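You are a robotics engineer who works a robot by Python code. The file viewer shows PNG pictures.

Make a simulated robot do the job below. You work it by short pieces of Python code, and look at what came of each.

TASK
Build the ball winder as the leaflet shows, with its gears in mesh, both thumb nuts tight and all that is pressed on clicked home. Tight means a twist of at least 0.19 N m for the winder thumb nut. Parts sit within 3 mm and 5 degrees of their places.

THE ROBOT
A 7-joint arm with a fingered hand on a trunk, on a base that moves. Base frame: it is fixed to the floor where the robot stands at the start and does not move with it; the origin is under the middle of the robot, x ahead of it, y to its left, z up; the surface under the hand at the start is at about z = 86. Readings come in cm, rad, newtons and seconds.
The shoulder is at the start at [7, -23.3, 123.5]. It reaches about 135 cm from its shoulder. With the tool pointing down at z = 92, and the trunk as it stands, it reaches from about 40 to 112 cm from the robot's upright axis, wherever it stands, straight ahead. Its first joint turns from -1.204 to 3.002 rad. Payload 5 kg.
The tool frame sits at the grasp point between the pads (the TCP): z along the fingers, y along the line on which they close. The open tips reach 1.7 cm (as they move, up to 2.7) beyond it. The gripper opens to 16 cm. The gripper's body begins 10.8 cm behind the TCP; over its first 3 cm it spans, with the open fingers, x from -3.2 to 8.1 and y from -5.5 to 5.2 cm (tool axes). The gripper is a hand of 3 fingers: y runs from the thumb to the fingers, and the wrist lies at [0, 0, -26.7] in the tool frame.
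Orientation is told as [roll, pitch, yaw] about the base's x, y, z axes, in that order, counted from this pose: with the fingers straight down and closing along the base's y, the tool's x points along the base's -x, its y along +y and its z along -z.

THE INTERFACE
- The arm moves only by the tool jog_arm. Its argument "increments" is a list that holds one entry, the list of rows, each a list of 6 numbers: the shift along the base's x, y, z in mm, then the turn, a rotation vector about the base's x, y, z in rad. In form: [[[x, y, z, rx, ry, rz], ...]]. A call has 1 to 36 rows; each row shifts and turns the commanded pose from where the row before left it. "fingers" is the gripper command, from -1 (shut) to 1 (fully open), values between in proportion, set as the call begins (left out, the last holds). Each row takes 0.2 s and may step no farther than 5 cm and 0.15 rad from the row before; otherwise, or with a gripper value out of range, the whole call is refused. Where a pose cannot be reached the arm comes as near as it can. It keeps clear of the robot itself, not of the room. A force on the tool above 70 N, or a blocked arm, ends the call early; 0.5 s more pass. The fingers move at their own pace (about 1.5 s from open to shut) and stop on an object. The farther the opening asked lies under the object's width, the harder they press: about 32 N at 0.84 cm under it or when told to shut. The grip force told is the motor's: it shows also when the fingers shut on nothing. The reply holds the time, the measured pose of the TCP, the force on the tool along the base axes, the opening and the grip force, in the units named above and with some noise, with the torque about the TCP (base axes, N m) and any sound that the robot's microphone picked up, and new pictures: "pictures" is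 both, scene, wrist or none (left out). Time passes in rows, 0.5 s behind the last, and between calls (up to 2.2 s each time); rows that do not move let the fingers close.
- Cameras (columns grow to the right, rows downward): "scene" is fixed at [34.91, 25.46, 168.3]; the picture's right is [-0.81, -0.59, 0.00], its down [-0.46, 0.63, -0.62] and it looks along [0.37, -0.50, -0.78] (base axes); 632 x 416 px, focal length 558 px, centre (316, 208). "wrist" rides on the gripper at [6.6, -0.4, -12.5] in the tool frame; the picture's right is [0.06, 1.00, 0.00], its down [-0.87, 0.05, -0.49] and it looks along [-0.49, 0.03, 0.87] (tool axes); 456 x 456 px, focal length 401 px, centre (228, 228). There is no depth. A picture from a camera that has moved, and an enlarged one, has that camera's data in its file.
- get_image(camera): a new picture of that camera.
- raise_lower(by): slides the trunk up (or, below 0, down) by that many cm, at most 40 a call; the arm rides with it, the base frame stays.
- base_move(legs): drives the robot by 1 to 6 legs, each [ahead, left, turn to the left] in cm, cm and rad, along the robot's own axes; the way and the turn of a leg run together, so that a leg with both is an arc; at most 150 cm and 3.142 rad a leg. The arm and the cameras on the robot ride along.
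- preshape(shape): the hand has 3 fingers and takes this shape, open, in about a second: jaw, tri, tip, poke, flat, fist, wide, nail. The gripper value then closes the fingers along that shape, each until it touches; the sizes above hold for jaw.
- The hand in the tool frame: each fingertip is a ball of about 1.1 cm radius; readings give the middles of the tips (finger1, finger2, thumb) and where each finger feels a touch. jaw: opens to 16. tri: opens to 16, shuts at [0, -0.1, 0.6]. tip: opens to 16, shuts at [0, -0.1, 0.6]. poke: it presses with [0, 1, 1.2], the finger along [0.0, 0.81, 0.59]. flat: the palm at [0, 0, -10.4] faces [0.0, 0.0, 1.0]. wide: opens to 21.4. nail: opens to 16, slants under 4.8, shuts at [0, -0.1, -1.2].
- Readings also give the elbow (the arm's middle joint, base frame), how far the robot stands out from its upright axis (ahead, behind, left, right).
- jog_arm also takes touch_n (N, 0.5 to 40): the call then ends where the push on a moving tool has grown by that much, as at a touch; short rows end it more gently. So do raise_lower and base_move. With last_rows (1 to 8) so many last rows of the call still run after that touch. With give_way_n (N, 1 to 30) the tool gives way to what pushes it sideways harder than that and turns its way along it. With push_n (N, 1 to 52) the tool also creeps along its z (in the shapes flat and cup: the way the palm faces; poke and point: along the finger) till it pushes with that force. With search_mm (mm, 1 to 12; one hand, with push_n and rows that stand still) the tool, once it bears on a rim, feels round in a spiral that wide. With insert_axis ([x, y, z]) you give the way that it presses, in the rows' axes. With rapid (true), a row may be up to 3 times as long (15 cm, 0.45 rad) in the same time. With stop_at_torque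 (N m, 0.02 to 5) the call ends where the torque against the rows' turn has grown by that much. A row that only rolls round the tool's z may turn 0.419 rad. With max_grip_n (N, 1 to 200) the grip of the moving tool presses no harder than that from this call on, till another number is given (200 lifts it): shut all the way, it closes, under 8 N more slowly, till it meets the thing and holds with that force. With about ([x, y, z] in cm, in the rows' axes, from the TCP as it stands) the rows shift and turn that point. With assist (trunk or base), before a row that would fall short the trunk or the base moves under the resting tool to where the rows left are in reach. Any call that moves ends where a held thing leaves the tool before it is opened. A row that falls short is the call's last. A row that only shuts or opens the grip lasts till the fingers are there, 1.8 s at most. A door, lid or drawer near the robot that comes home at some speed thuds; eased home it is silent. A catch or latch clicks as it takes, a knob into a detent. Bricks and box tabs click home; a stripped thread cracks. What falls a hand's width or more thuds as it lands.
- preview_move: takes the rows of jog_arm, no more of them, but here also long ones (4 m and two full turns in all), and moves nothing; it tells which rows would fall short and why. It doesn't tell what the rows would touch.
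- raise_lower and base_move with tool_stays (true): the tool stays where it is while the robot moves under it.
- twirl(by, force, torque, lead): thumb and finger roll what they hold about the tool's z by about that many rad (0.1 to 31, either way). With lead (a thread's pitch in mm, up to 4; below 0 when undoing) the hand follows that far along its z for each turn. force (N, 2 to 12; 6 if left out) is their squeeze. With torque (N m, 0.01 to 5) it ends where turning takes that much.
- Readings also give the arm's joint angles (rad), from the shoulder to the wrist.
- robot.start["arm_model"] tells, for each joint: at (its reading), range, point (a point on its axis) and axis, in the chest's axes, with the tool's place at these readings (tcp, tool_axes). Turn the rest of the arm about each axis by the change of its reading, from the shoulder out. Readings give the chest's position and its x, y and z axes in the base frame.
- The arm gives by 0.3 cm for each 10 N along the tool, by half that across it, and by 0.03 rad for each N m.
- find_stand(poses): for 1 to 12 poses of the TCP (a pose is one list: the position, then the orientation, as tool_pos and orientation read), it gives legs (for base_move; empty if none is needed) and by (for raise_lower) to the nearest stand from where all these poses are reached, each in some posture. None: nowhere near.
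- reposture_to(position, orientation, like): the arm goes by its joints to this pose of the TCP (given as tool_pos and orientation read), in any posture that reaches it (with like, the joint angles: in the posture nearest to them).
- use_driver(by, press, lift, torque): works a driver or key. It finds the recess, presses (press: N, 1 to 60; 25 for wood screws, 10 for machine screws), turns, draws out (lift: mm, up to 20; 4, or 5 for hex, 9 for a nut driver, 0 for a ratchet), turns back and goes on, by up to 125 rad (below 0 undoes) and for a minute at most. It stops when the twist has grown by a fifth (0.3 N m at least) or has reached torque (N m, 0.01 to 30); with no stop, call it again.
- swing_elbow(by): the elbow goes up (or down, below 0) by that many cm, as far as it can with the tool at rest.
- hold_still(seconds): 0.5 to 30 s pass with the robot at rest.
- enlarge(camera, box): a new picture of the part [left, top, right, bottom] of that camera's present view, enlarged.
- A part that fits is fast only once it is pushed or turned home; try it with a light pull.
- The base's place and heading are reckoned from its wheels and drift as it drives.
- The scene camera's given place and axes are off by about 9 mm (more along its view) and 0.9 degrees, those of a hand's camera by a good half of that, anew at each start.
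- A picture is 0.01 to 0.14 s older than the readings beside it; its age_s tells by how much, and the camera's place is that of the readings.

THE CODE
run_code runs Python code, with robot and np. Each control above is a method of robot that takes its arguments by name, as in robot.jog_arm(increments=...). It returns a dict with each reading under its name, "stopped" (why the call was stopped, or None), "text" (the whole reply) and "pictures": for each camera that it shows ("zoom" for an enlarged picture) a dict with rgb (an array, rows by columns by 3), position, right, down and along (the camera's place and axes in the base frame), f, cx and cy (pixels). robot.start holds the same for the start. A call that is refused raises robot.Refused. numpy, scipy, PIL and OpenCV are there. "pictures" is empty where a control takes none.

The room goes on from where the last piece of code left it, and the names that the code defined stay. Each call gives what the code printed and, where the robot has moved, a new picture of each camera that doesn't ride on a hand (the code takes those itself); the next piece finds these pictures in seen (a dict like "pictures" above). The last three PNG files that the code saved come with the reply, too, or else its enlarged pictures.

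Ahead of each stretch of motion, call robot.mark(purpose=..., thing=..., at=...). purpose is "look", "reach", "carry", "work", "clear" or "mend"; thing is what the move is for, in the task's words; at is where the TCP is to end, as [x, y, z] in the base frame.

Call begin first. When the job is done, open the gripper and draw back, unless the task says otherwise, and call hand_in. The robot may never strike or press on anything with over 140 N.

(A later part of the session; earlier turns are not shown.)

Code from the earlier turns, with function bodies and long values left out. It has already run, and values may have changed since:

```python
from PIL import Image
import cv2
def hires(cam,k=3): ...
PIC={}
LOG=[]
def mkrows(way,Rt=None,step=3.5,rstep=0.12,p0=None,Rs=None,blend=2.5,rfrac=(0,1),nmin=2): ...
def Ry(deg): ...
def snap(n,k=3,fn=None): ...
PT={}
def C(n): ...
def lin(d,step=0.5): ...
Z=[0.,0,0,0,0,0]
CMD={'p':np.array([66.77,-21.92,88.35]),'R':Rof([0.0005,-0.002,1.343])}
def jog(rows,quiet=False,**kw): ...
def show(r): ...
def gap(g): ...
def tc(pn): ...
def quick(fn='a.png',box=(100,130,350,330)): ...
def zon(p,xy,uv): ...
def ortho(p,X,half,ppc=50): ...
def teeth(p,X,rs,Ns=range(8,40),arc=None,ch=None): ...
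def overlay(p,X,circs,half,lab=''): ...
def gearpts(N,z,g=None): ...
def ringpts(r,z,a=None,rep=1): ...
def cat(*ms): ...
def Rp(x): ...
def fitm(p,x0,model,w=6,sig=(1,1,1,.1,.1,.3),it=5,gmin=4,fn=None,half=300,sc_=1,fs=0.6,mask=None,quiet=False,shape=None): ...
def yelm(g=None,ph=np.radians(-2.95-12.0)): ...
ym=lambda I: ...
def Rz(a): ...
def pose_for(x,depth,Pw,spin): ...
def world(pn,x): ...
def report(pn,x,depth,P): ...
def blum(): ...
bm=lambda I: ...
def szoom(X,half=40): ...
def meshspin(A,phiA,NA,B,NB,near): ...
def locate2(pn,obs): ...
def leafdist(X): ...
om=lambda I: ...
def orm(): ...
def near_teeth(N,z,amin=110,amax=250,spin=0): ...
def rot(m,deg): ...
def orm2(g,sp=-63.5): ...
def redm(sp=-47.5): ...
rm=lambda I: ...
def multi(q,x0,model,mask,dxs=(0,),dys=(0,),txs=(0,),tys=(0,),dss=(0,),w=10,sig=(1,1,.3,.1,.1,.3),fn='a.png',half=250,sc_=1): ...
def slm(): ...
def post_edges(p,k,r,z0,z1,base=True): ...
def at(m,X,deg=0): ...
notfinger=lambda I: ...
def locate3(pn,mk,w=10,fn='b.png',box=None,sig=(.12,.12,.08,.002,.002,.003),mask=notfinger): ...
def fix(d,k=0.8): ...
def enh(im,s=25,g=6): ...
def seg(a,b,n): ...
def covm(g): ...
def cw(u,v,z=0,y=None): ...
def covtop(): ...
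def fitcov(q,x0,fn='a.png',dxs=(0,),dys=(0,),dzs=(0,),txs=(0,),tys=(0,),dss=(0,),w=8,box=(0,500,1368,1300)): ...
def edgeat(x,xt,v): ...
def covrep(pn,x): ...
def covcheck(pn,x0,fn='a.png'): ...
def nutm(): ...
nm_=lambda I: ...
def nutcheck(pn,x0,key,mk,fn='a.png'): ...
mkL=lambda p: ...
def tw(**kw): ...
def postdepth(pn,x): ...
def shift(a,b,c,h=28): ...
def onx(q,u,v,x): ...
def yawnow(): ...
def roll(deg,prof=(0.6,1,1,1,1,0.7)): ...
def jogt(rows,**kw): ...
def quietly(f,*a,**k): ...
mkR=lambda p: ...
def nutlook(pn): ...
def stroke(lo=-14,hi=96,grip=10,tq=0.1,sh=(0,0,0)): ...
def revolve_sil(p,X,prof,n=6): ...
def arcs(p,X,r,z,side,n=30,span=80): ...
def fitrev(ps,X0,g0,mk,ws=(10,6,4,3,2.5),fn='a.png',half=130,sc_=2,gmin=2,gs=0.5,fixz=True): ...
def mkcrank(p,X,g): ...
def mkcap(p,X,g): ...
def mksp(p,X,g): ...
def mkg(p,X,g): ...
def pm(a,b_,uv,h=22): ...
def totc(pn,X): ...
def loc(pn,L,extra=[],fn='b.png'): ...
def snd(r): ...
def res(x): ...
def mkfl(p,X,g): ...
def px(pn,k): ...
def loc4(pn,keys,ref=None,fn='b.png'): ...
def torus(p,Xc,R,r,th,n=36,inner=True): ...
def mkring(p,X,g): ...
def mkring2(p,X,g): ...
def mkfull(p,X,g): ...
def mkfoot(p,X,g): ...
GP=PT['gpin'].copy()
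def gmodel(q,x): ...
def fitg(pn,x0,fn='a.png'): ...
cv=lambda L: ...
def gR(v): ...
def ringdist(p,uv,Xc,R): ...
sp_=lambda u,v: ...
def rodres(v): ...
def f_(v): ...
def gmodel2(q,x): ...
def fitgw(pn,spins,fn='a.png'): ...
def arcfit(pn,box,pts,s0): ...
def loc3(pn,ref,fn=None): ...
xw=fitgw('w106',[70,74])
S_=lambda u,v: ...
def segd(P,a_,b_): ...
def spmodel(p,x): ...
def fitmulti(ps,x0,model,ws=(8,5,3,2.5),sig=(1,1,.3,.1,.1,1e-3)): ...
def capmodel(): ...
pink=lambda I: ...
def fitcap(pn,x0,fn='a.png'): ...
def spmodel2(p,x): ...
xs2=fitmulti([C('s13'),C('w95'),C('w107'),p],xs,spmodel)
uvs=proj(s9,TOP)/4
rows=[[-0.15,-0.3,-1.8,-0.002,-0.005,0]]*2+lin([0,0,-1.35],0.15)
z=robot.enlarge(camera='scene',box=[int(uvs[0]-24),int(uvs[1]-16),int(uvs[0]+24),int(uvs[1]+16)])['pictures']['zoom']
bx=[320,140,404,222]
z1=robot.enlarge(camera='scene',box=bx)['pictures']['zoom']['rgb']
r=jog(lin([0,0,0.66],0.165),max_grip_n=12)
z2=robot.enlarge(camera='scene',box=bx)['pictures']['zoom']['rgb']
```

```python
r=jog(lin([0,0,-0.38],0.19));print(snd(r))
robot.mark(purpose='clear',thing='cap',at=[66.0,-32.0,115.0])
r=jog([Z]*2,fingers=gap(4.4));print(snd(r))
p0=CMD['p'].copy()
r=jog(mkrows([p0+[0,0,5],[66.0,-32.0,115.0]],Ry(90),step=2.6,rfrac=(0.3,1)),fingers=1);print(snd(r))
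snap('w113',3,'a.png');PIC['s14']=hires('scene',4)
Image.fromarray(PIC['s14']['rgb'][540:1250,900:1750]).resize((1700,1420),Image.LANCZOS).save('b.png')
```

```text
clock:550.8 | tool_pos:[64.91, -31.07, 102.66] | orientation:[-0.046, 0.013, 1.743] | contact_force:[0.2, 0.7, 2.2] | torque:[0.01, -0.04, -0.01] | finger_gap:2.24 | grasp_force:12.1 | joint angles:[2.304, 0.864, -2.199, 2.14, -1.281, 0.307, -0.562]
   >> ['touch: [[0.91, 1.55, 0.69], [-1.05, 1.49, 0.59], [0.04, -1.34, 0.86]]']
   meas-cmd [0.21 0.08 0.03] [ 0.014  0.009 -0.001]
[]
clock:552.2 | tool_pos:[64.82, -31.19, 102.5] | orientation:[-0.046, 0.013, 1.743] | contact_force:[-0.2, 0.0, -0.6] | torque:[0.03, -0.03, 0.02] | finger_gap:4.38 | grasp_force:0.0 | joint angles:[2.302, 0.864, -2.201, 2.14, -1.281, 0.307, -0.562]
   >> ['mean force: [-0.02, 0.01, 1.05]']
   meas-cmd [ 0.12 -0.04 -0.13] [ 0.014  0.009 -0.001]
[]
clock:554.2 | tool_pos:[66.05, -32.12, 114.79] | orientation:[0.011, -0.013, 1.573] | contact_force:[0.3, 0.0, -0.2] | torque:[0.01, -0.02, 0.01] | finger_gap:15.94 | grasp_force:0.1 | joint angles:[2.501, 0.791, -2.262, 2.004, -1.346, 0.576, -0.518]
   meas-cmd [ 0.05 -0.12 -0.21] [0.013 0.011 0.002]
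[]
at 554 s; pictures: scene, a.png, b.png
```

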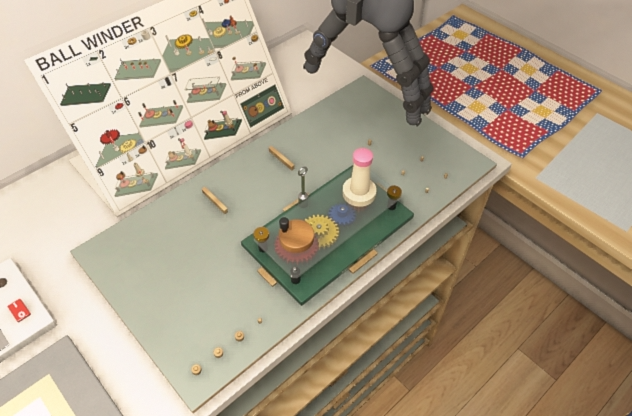

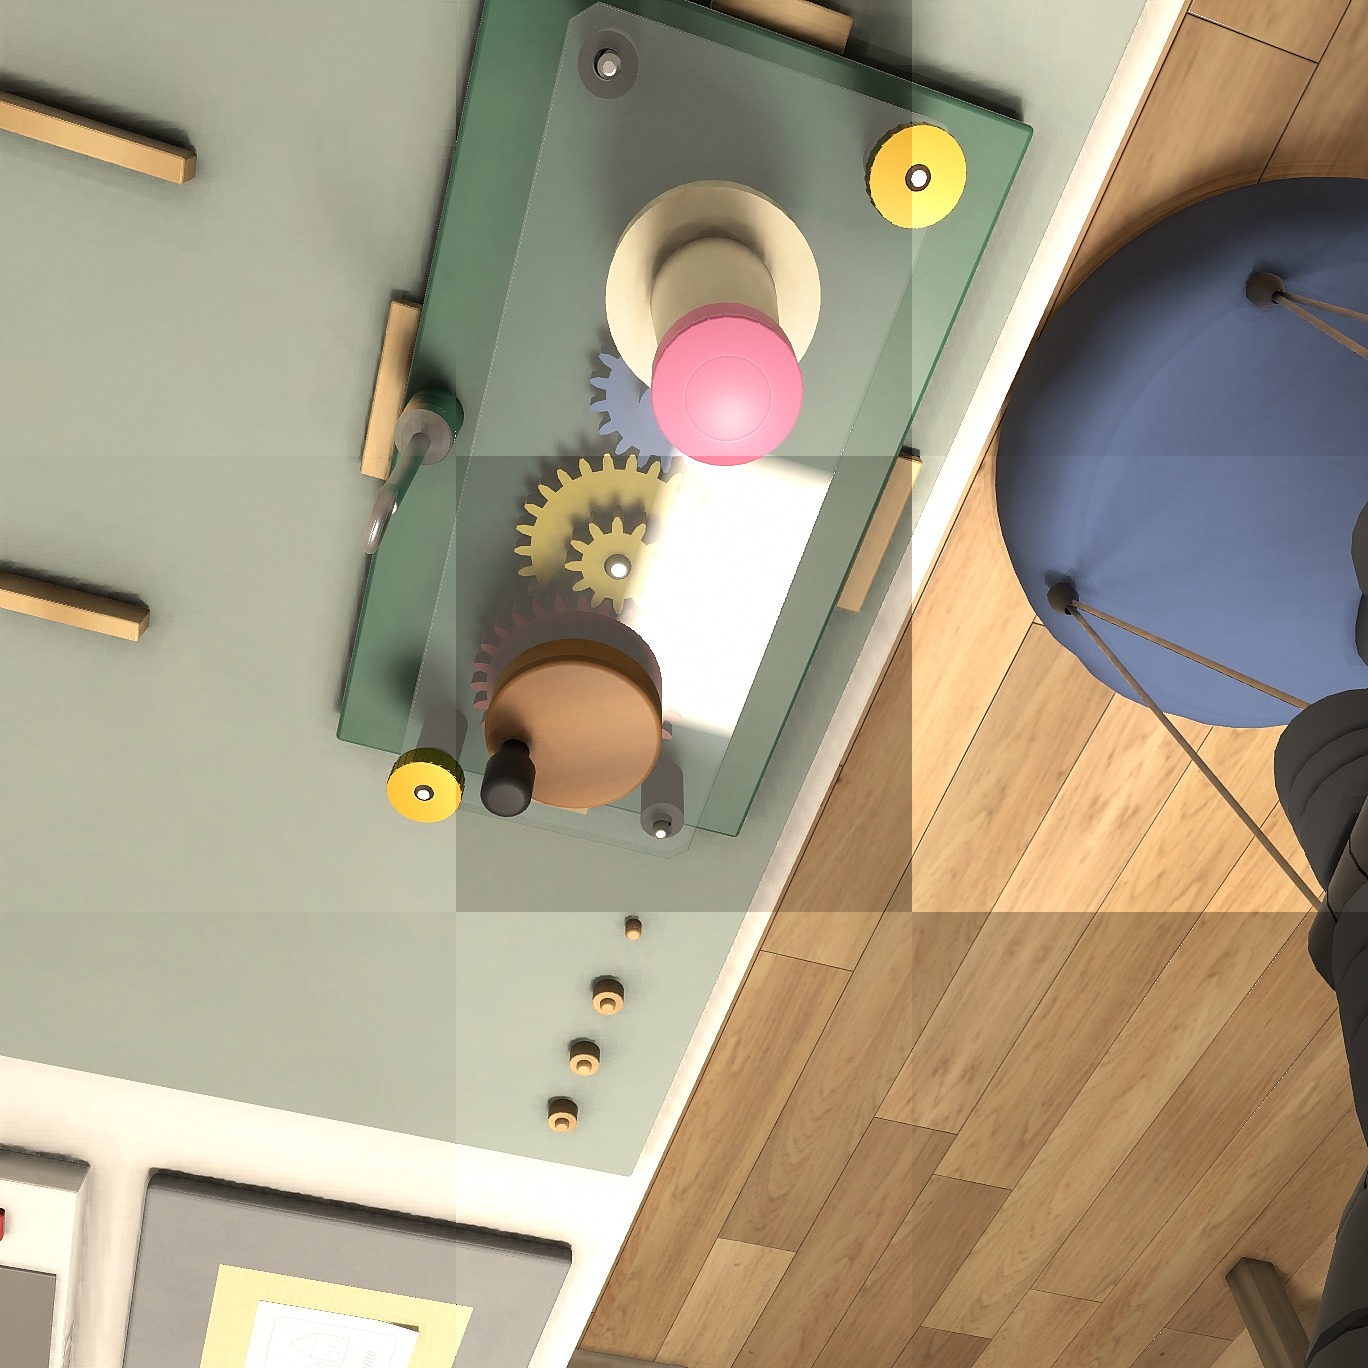

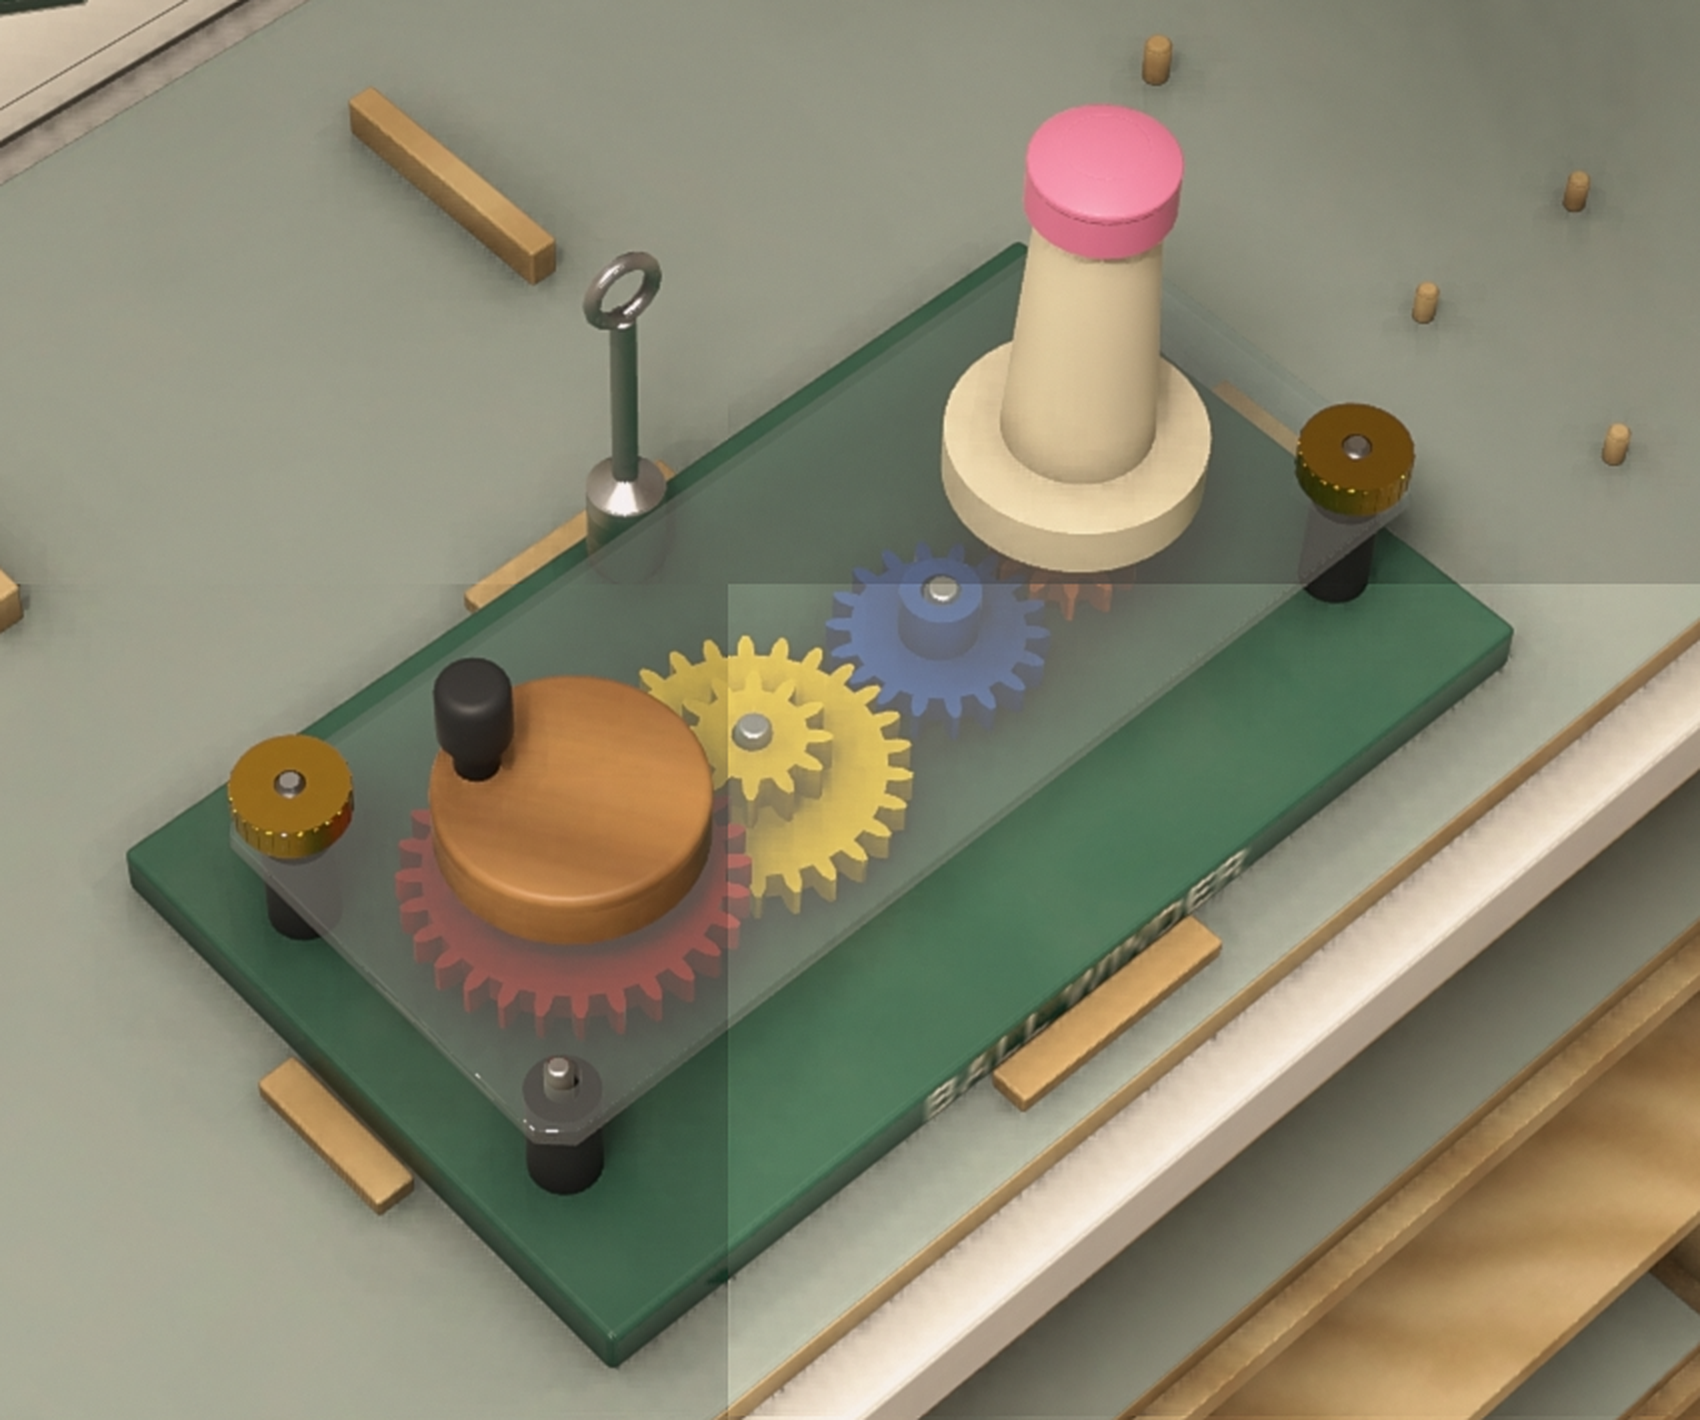

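```python
p=loc('w113',[('pBR',(609,67),0.22,0),('pFR',(919,178),0.2,-1),('pBL',(423,794),0.2,-1),('pFL',(660,833),0.18,-1)],fn=None);s14=C('s14')
def cmodel(p,x):
    R=Rp(x);cam=dict(position=R.T@(p['position']-x[:3]));O=np.zeros(3)
    return cat(arcs(cam,O,2.905,0,'near',30),arcs(cam,O,2.875,1.426,'far',30),revolve_sil(cam,O,[((2.905,0.1),(2.905,1.27))],4))
print('crank, pin at',PT['ax1'][:2]);xk=fitmulti([s14,p,C('w106'),C('w112')],[*PT['ax1'][:2],92.17,0,0,0],cmodel)
print('spindle, pin at',PT['ax4'][:2]);xs4=fitmulti([s14,p],xs2,spmodel2)
def capm(p,x):
    R=Rp(x);cam=dict(position=R.T@(p['position']-x[:3]));O=np.zeros(3)
    return cat(arcs(cam,O,1.588,0,'near',30),arcs(cam,O,1.578,1.251,'near',30),arcs(cam,O,1.578,1.251,'far',30) if p is not s14 else revolve_sil(cam,O,[((1.588,0.1),(1.588,1.1))],6))
print('cap');xcp=fitmulti([s14,p],[64.36,-31.2,100.6,0,0,0],capm)
def gm3(p,x): return gmodel2(p,x)
print('guide, pin at',GP[:2]);xg3=fitmulti([s14,C('w106')],xw,gm3,sig=(1,1,.3,.1,.1,.3));print(np.degrees(xg3[5]),'plate axis',np.degrees(np.arctan2(*(PT['pBL']-PT['pBR'])[[1,0]])))
for nm,u_,ref in [('red teeth',(1190,1048),'s9'),('red teeth vs before crank',(1190,1048),'s8'),('orange',(1435,842),'s13'),('yellow',(1345,925),'s8'),('nutBL',(1045,938),'s9'),('nutFR',(1578,768),'s9')]:
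    print(nm,pm(PIC[ref]['rgb'],PIC['s14']['rgb'],u_,h=12))
print([(r_['clock'],l) for r_ in LOG for l in r_['text'].split('\n') if l.startswith('heard')])
Image.fromarray(np.vstack([cv2.resize(PIC[n]['rgb'],(1264,832),interpolation=cv2.INTER_AREA) for n in ['s0','s14']])).save('a.png')
```

```text
pBR 0.17 0.21 [609.254  68.672] [0.089 0.039 0.   ]
pFR 0.2 0.2 [919.067 178.517] [0.07  0.027 0.   ]
pBL 0.2 0.04 [423.462 794.68 ] [0.104 0.045 0.   ]
pFL 0.17 0.24 [660.874 834.109] [0.101 0.039 0.   ]
locate w113 [-0.     0.001  0.    -0.063 -0.023 -0.011] {'pBR': [0.3, -0.4], 'pFR': [-0.4, 0.2], 'pBL': [0.2, -0.0], 'pFL': [0.2, 0.1]}
crank, pin at [ 67.643 -17.067]
[ 67.657 -17.065  92.239] tilt [-0.4   0.24] inl 239 / 250
spindle, pin at [ 64.395 -31.146]
[ 64.334 -31.155  92.195] tilt [0.94 0.9 ] inl 196 / 220
cap
[ 64.372 -31.193 100.706] tilt [-0.74 -0.73] inl 164 / 167
guide, pin at [ 72.688 -25.93 ]
[ 72.695 -25.963  97.445] tilt [0.07 0.14] inl 326 / 355
71.97572216416121 plate axis 76.86444211284918
red teeth (array([-0.125,  0.   ]), 0.9911166429519653)
red teeth vs before crank (array([ 5.125, -2.5  ]), 0.9752359390258789)
orange (array([-0.125,  0.   ]), 0.991117000579834)
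yellow (array([ 2.5  , -2.125]), 0.9923511147499084)
nutBL (array([-0.125,  0.   ]), 0.9873306155204773)
nutFR (array([-0.125,  0.   ]), 0.9716746807098389)
[(465.3, 'heard: snap'), (468.5, 'heard: pop'), (476.3, 'heard: snap'), (496.3, 'heard: snap'), (521.3, 'heard: snap'), (523.5, 'heard: pop'), (527.4, 'heard: snap'), (548.9, 'heard: snap')]
at 554 s; pictures: a.png
```

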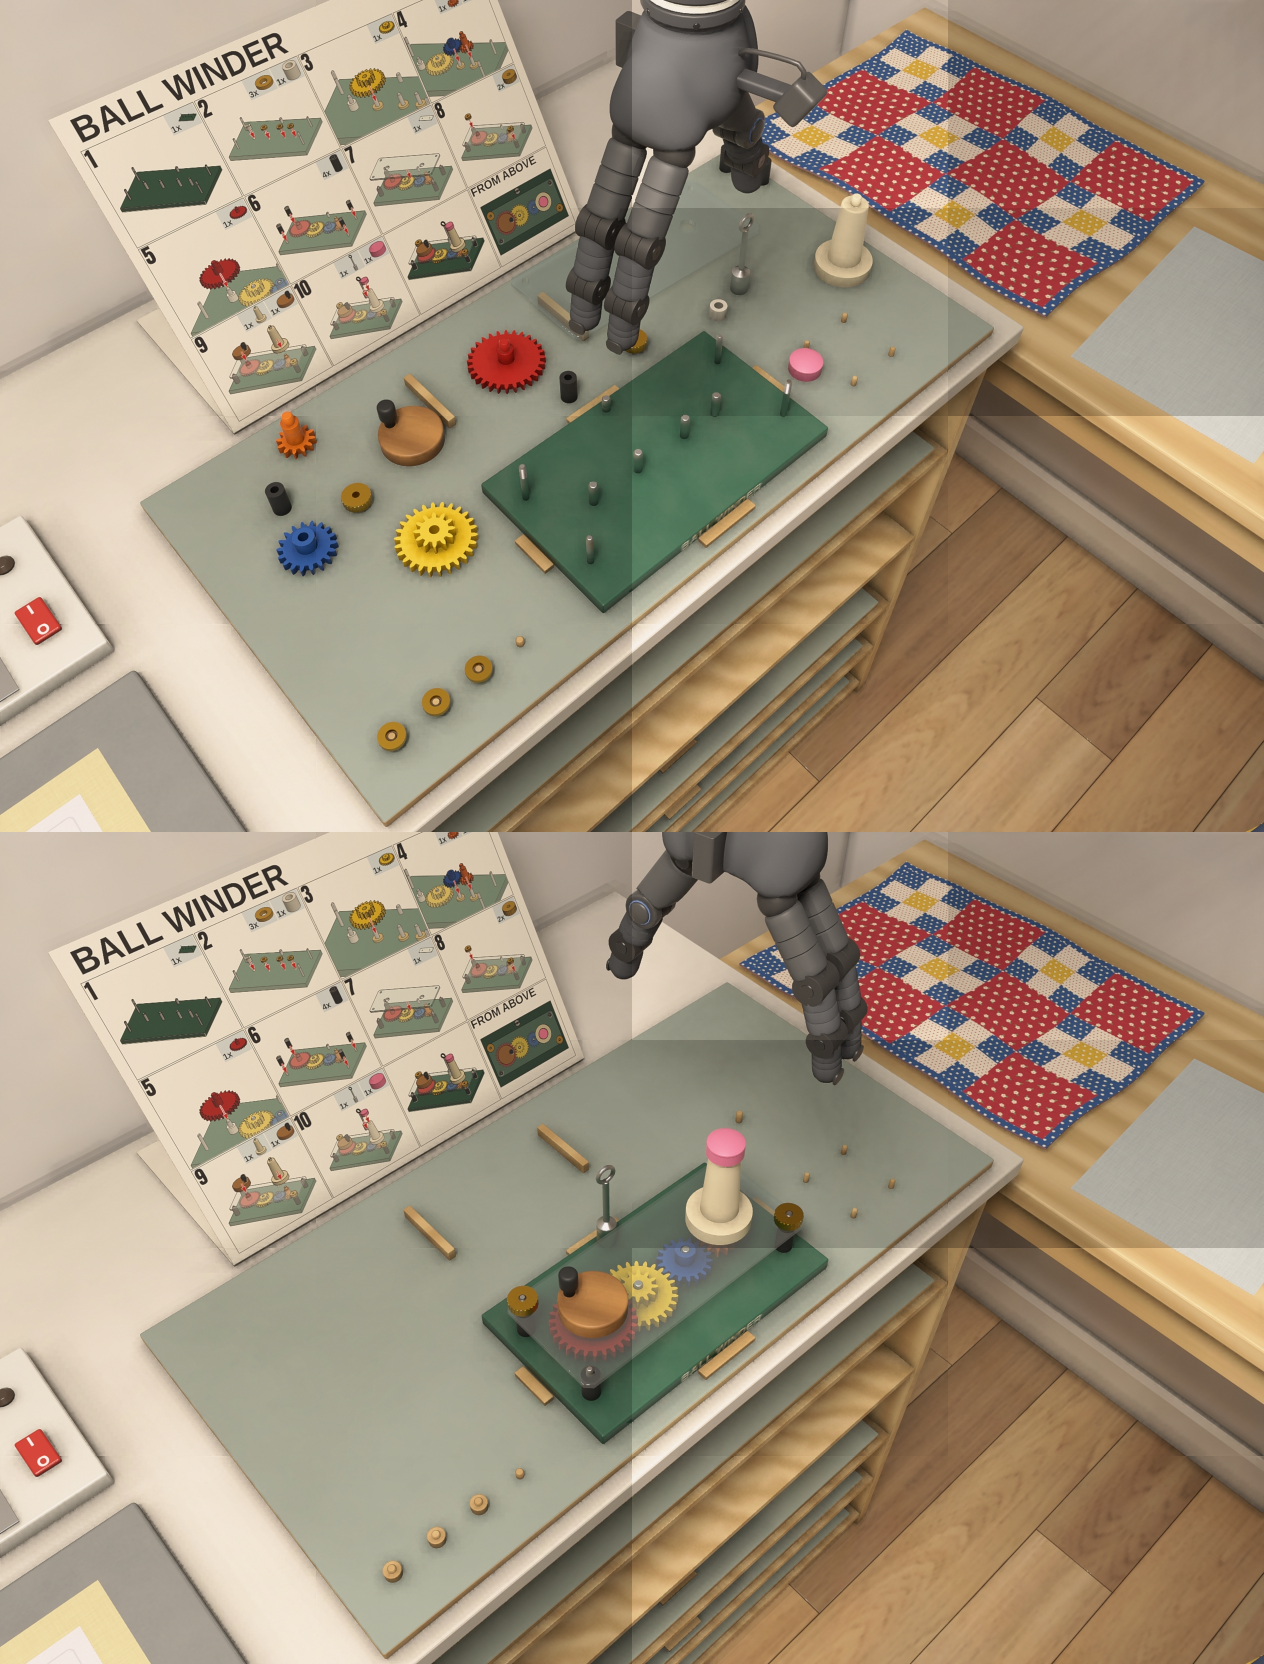

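Request:
hand_in()

```text
Handed in.
```

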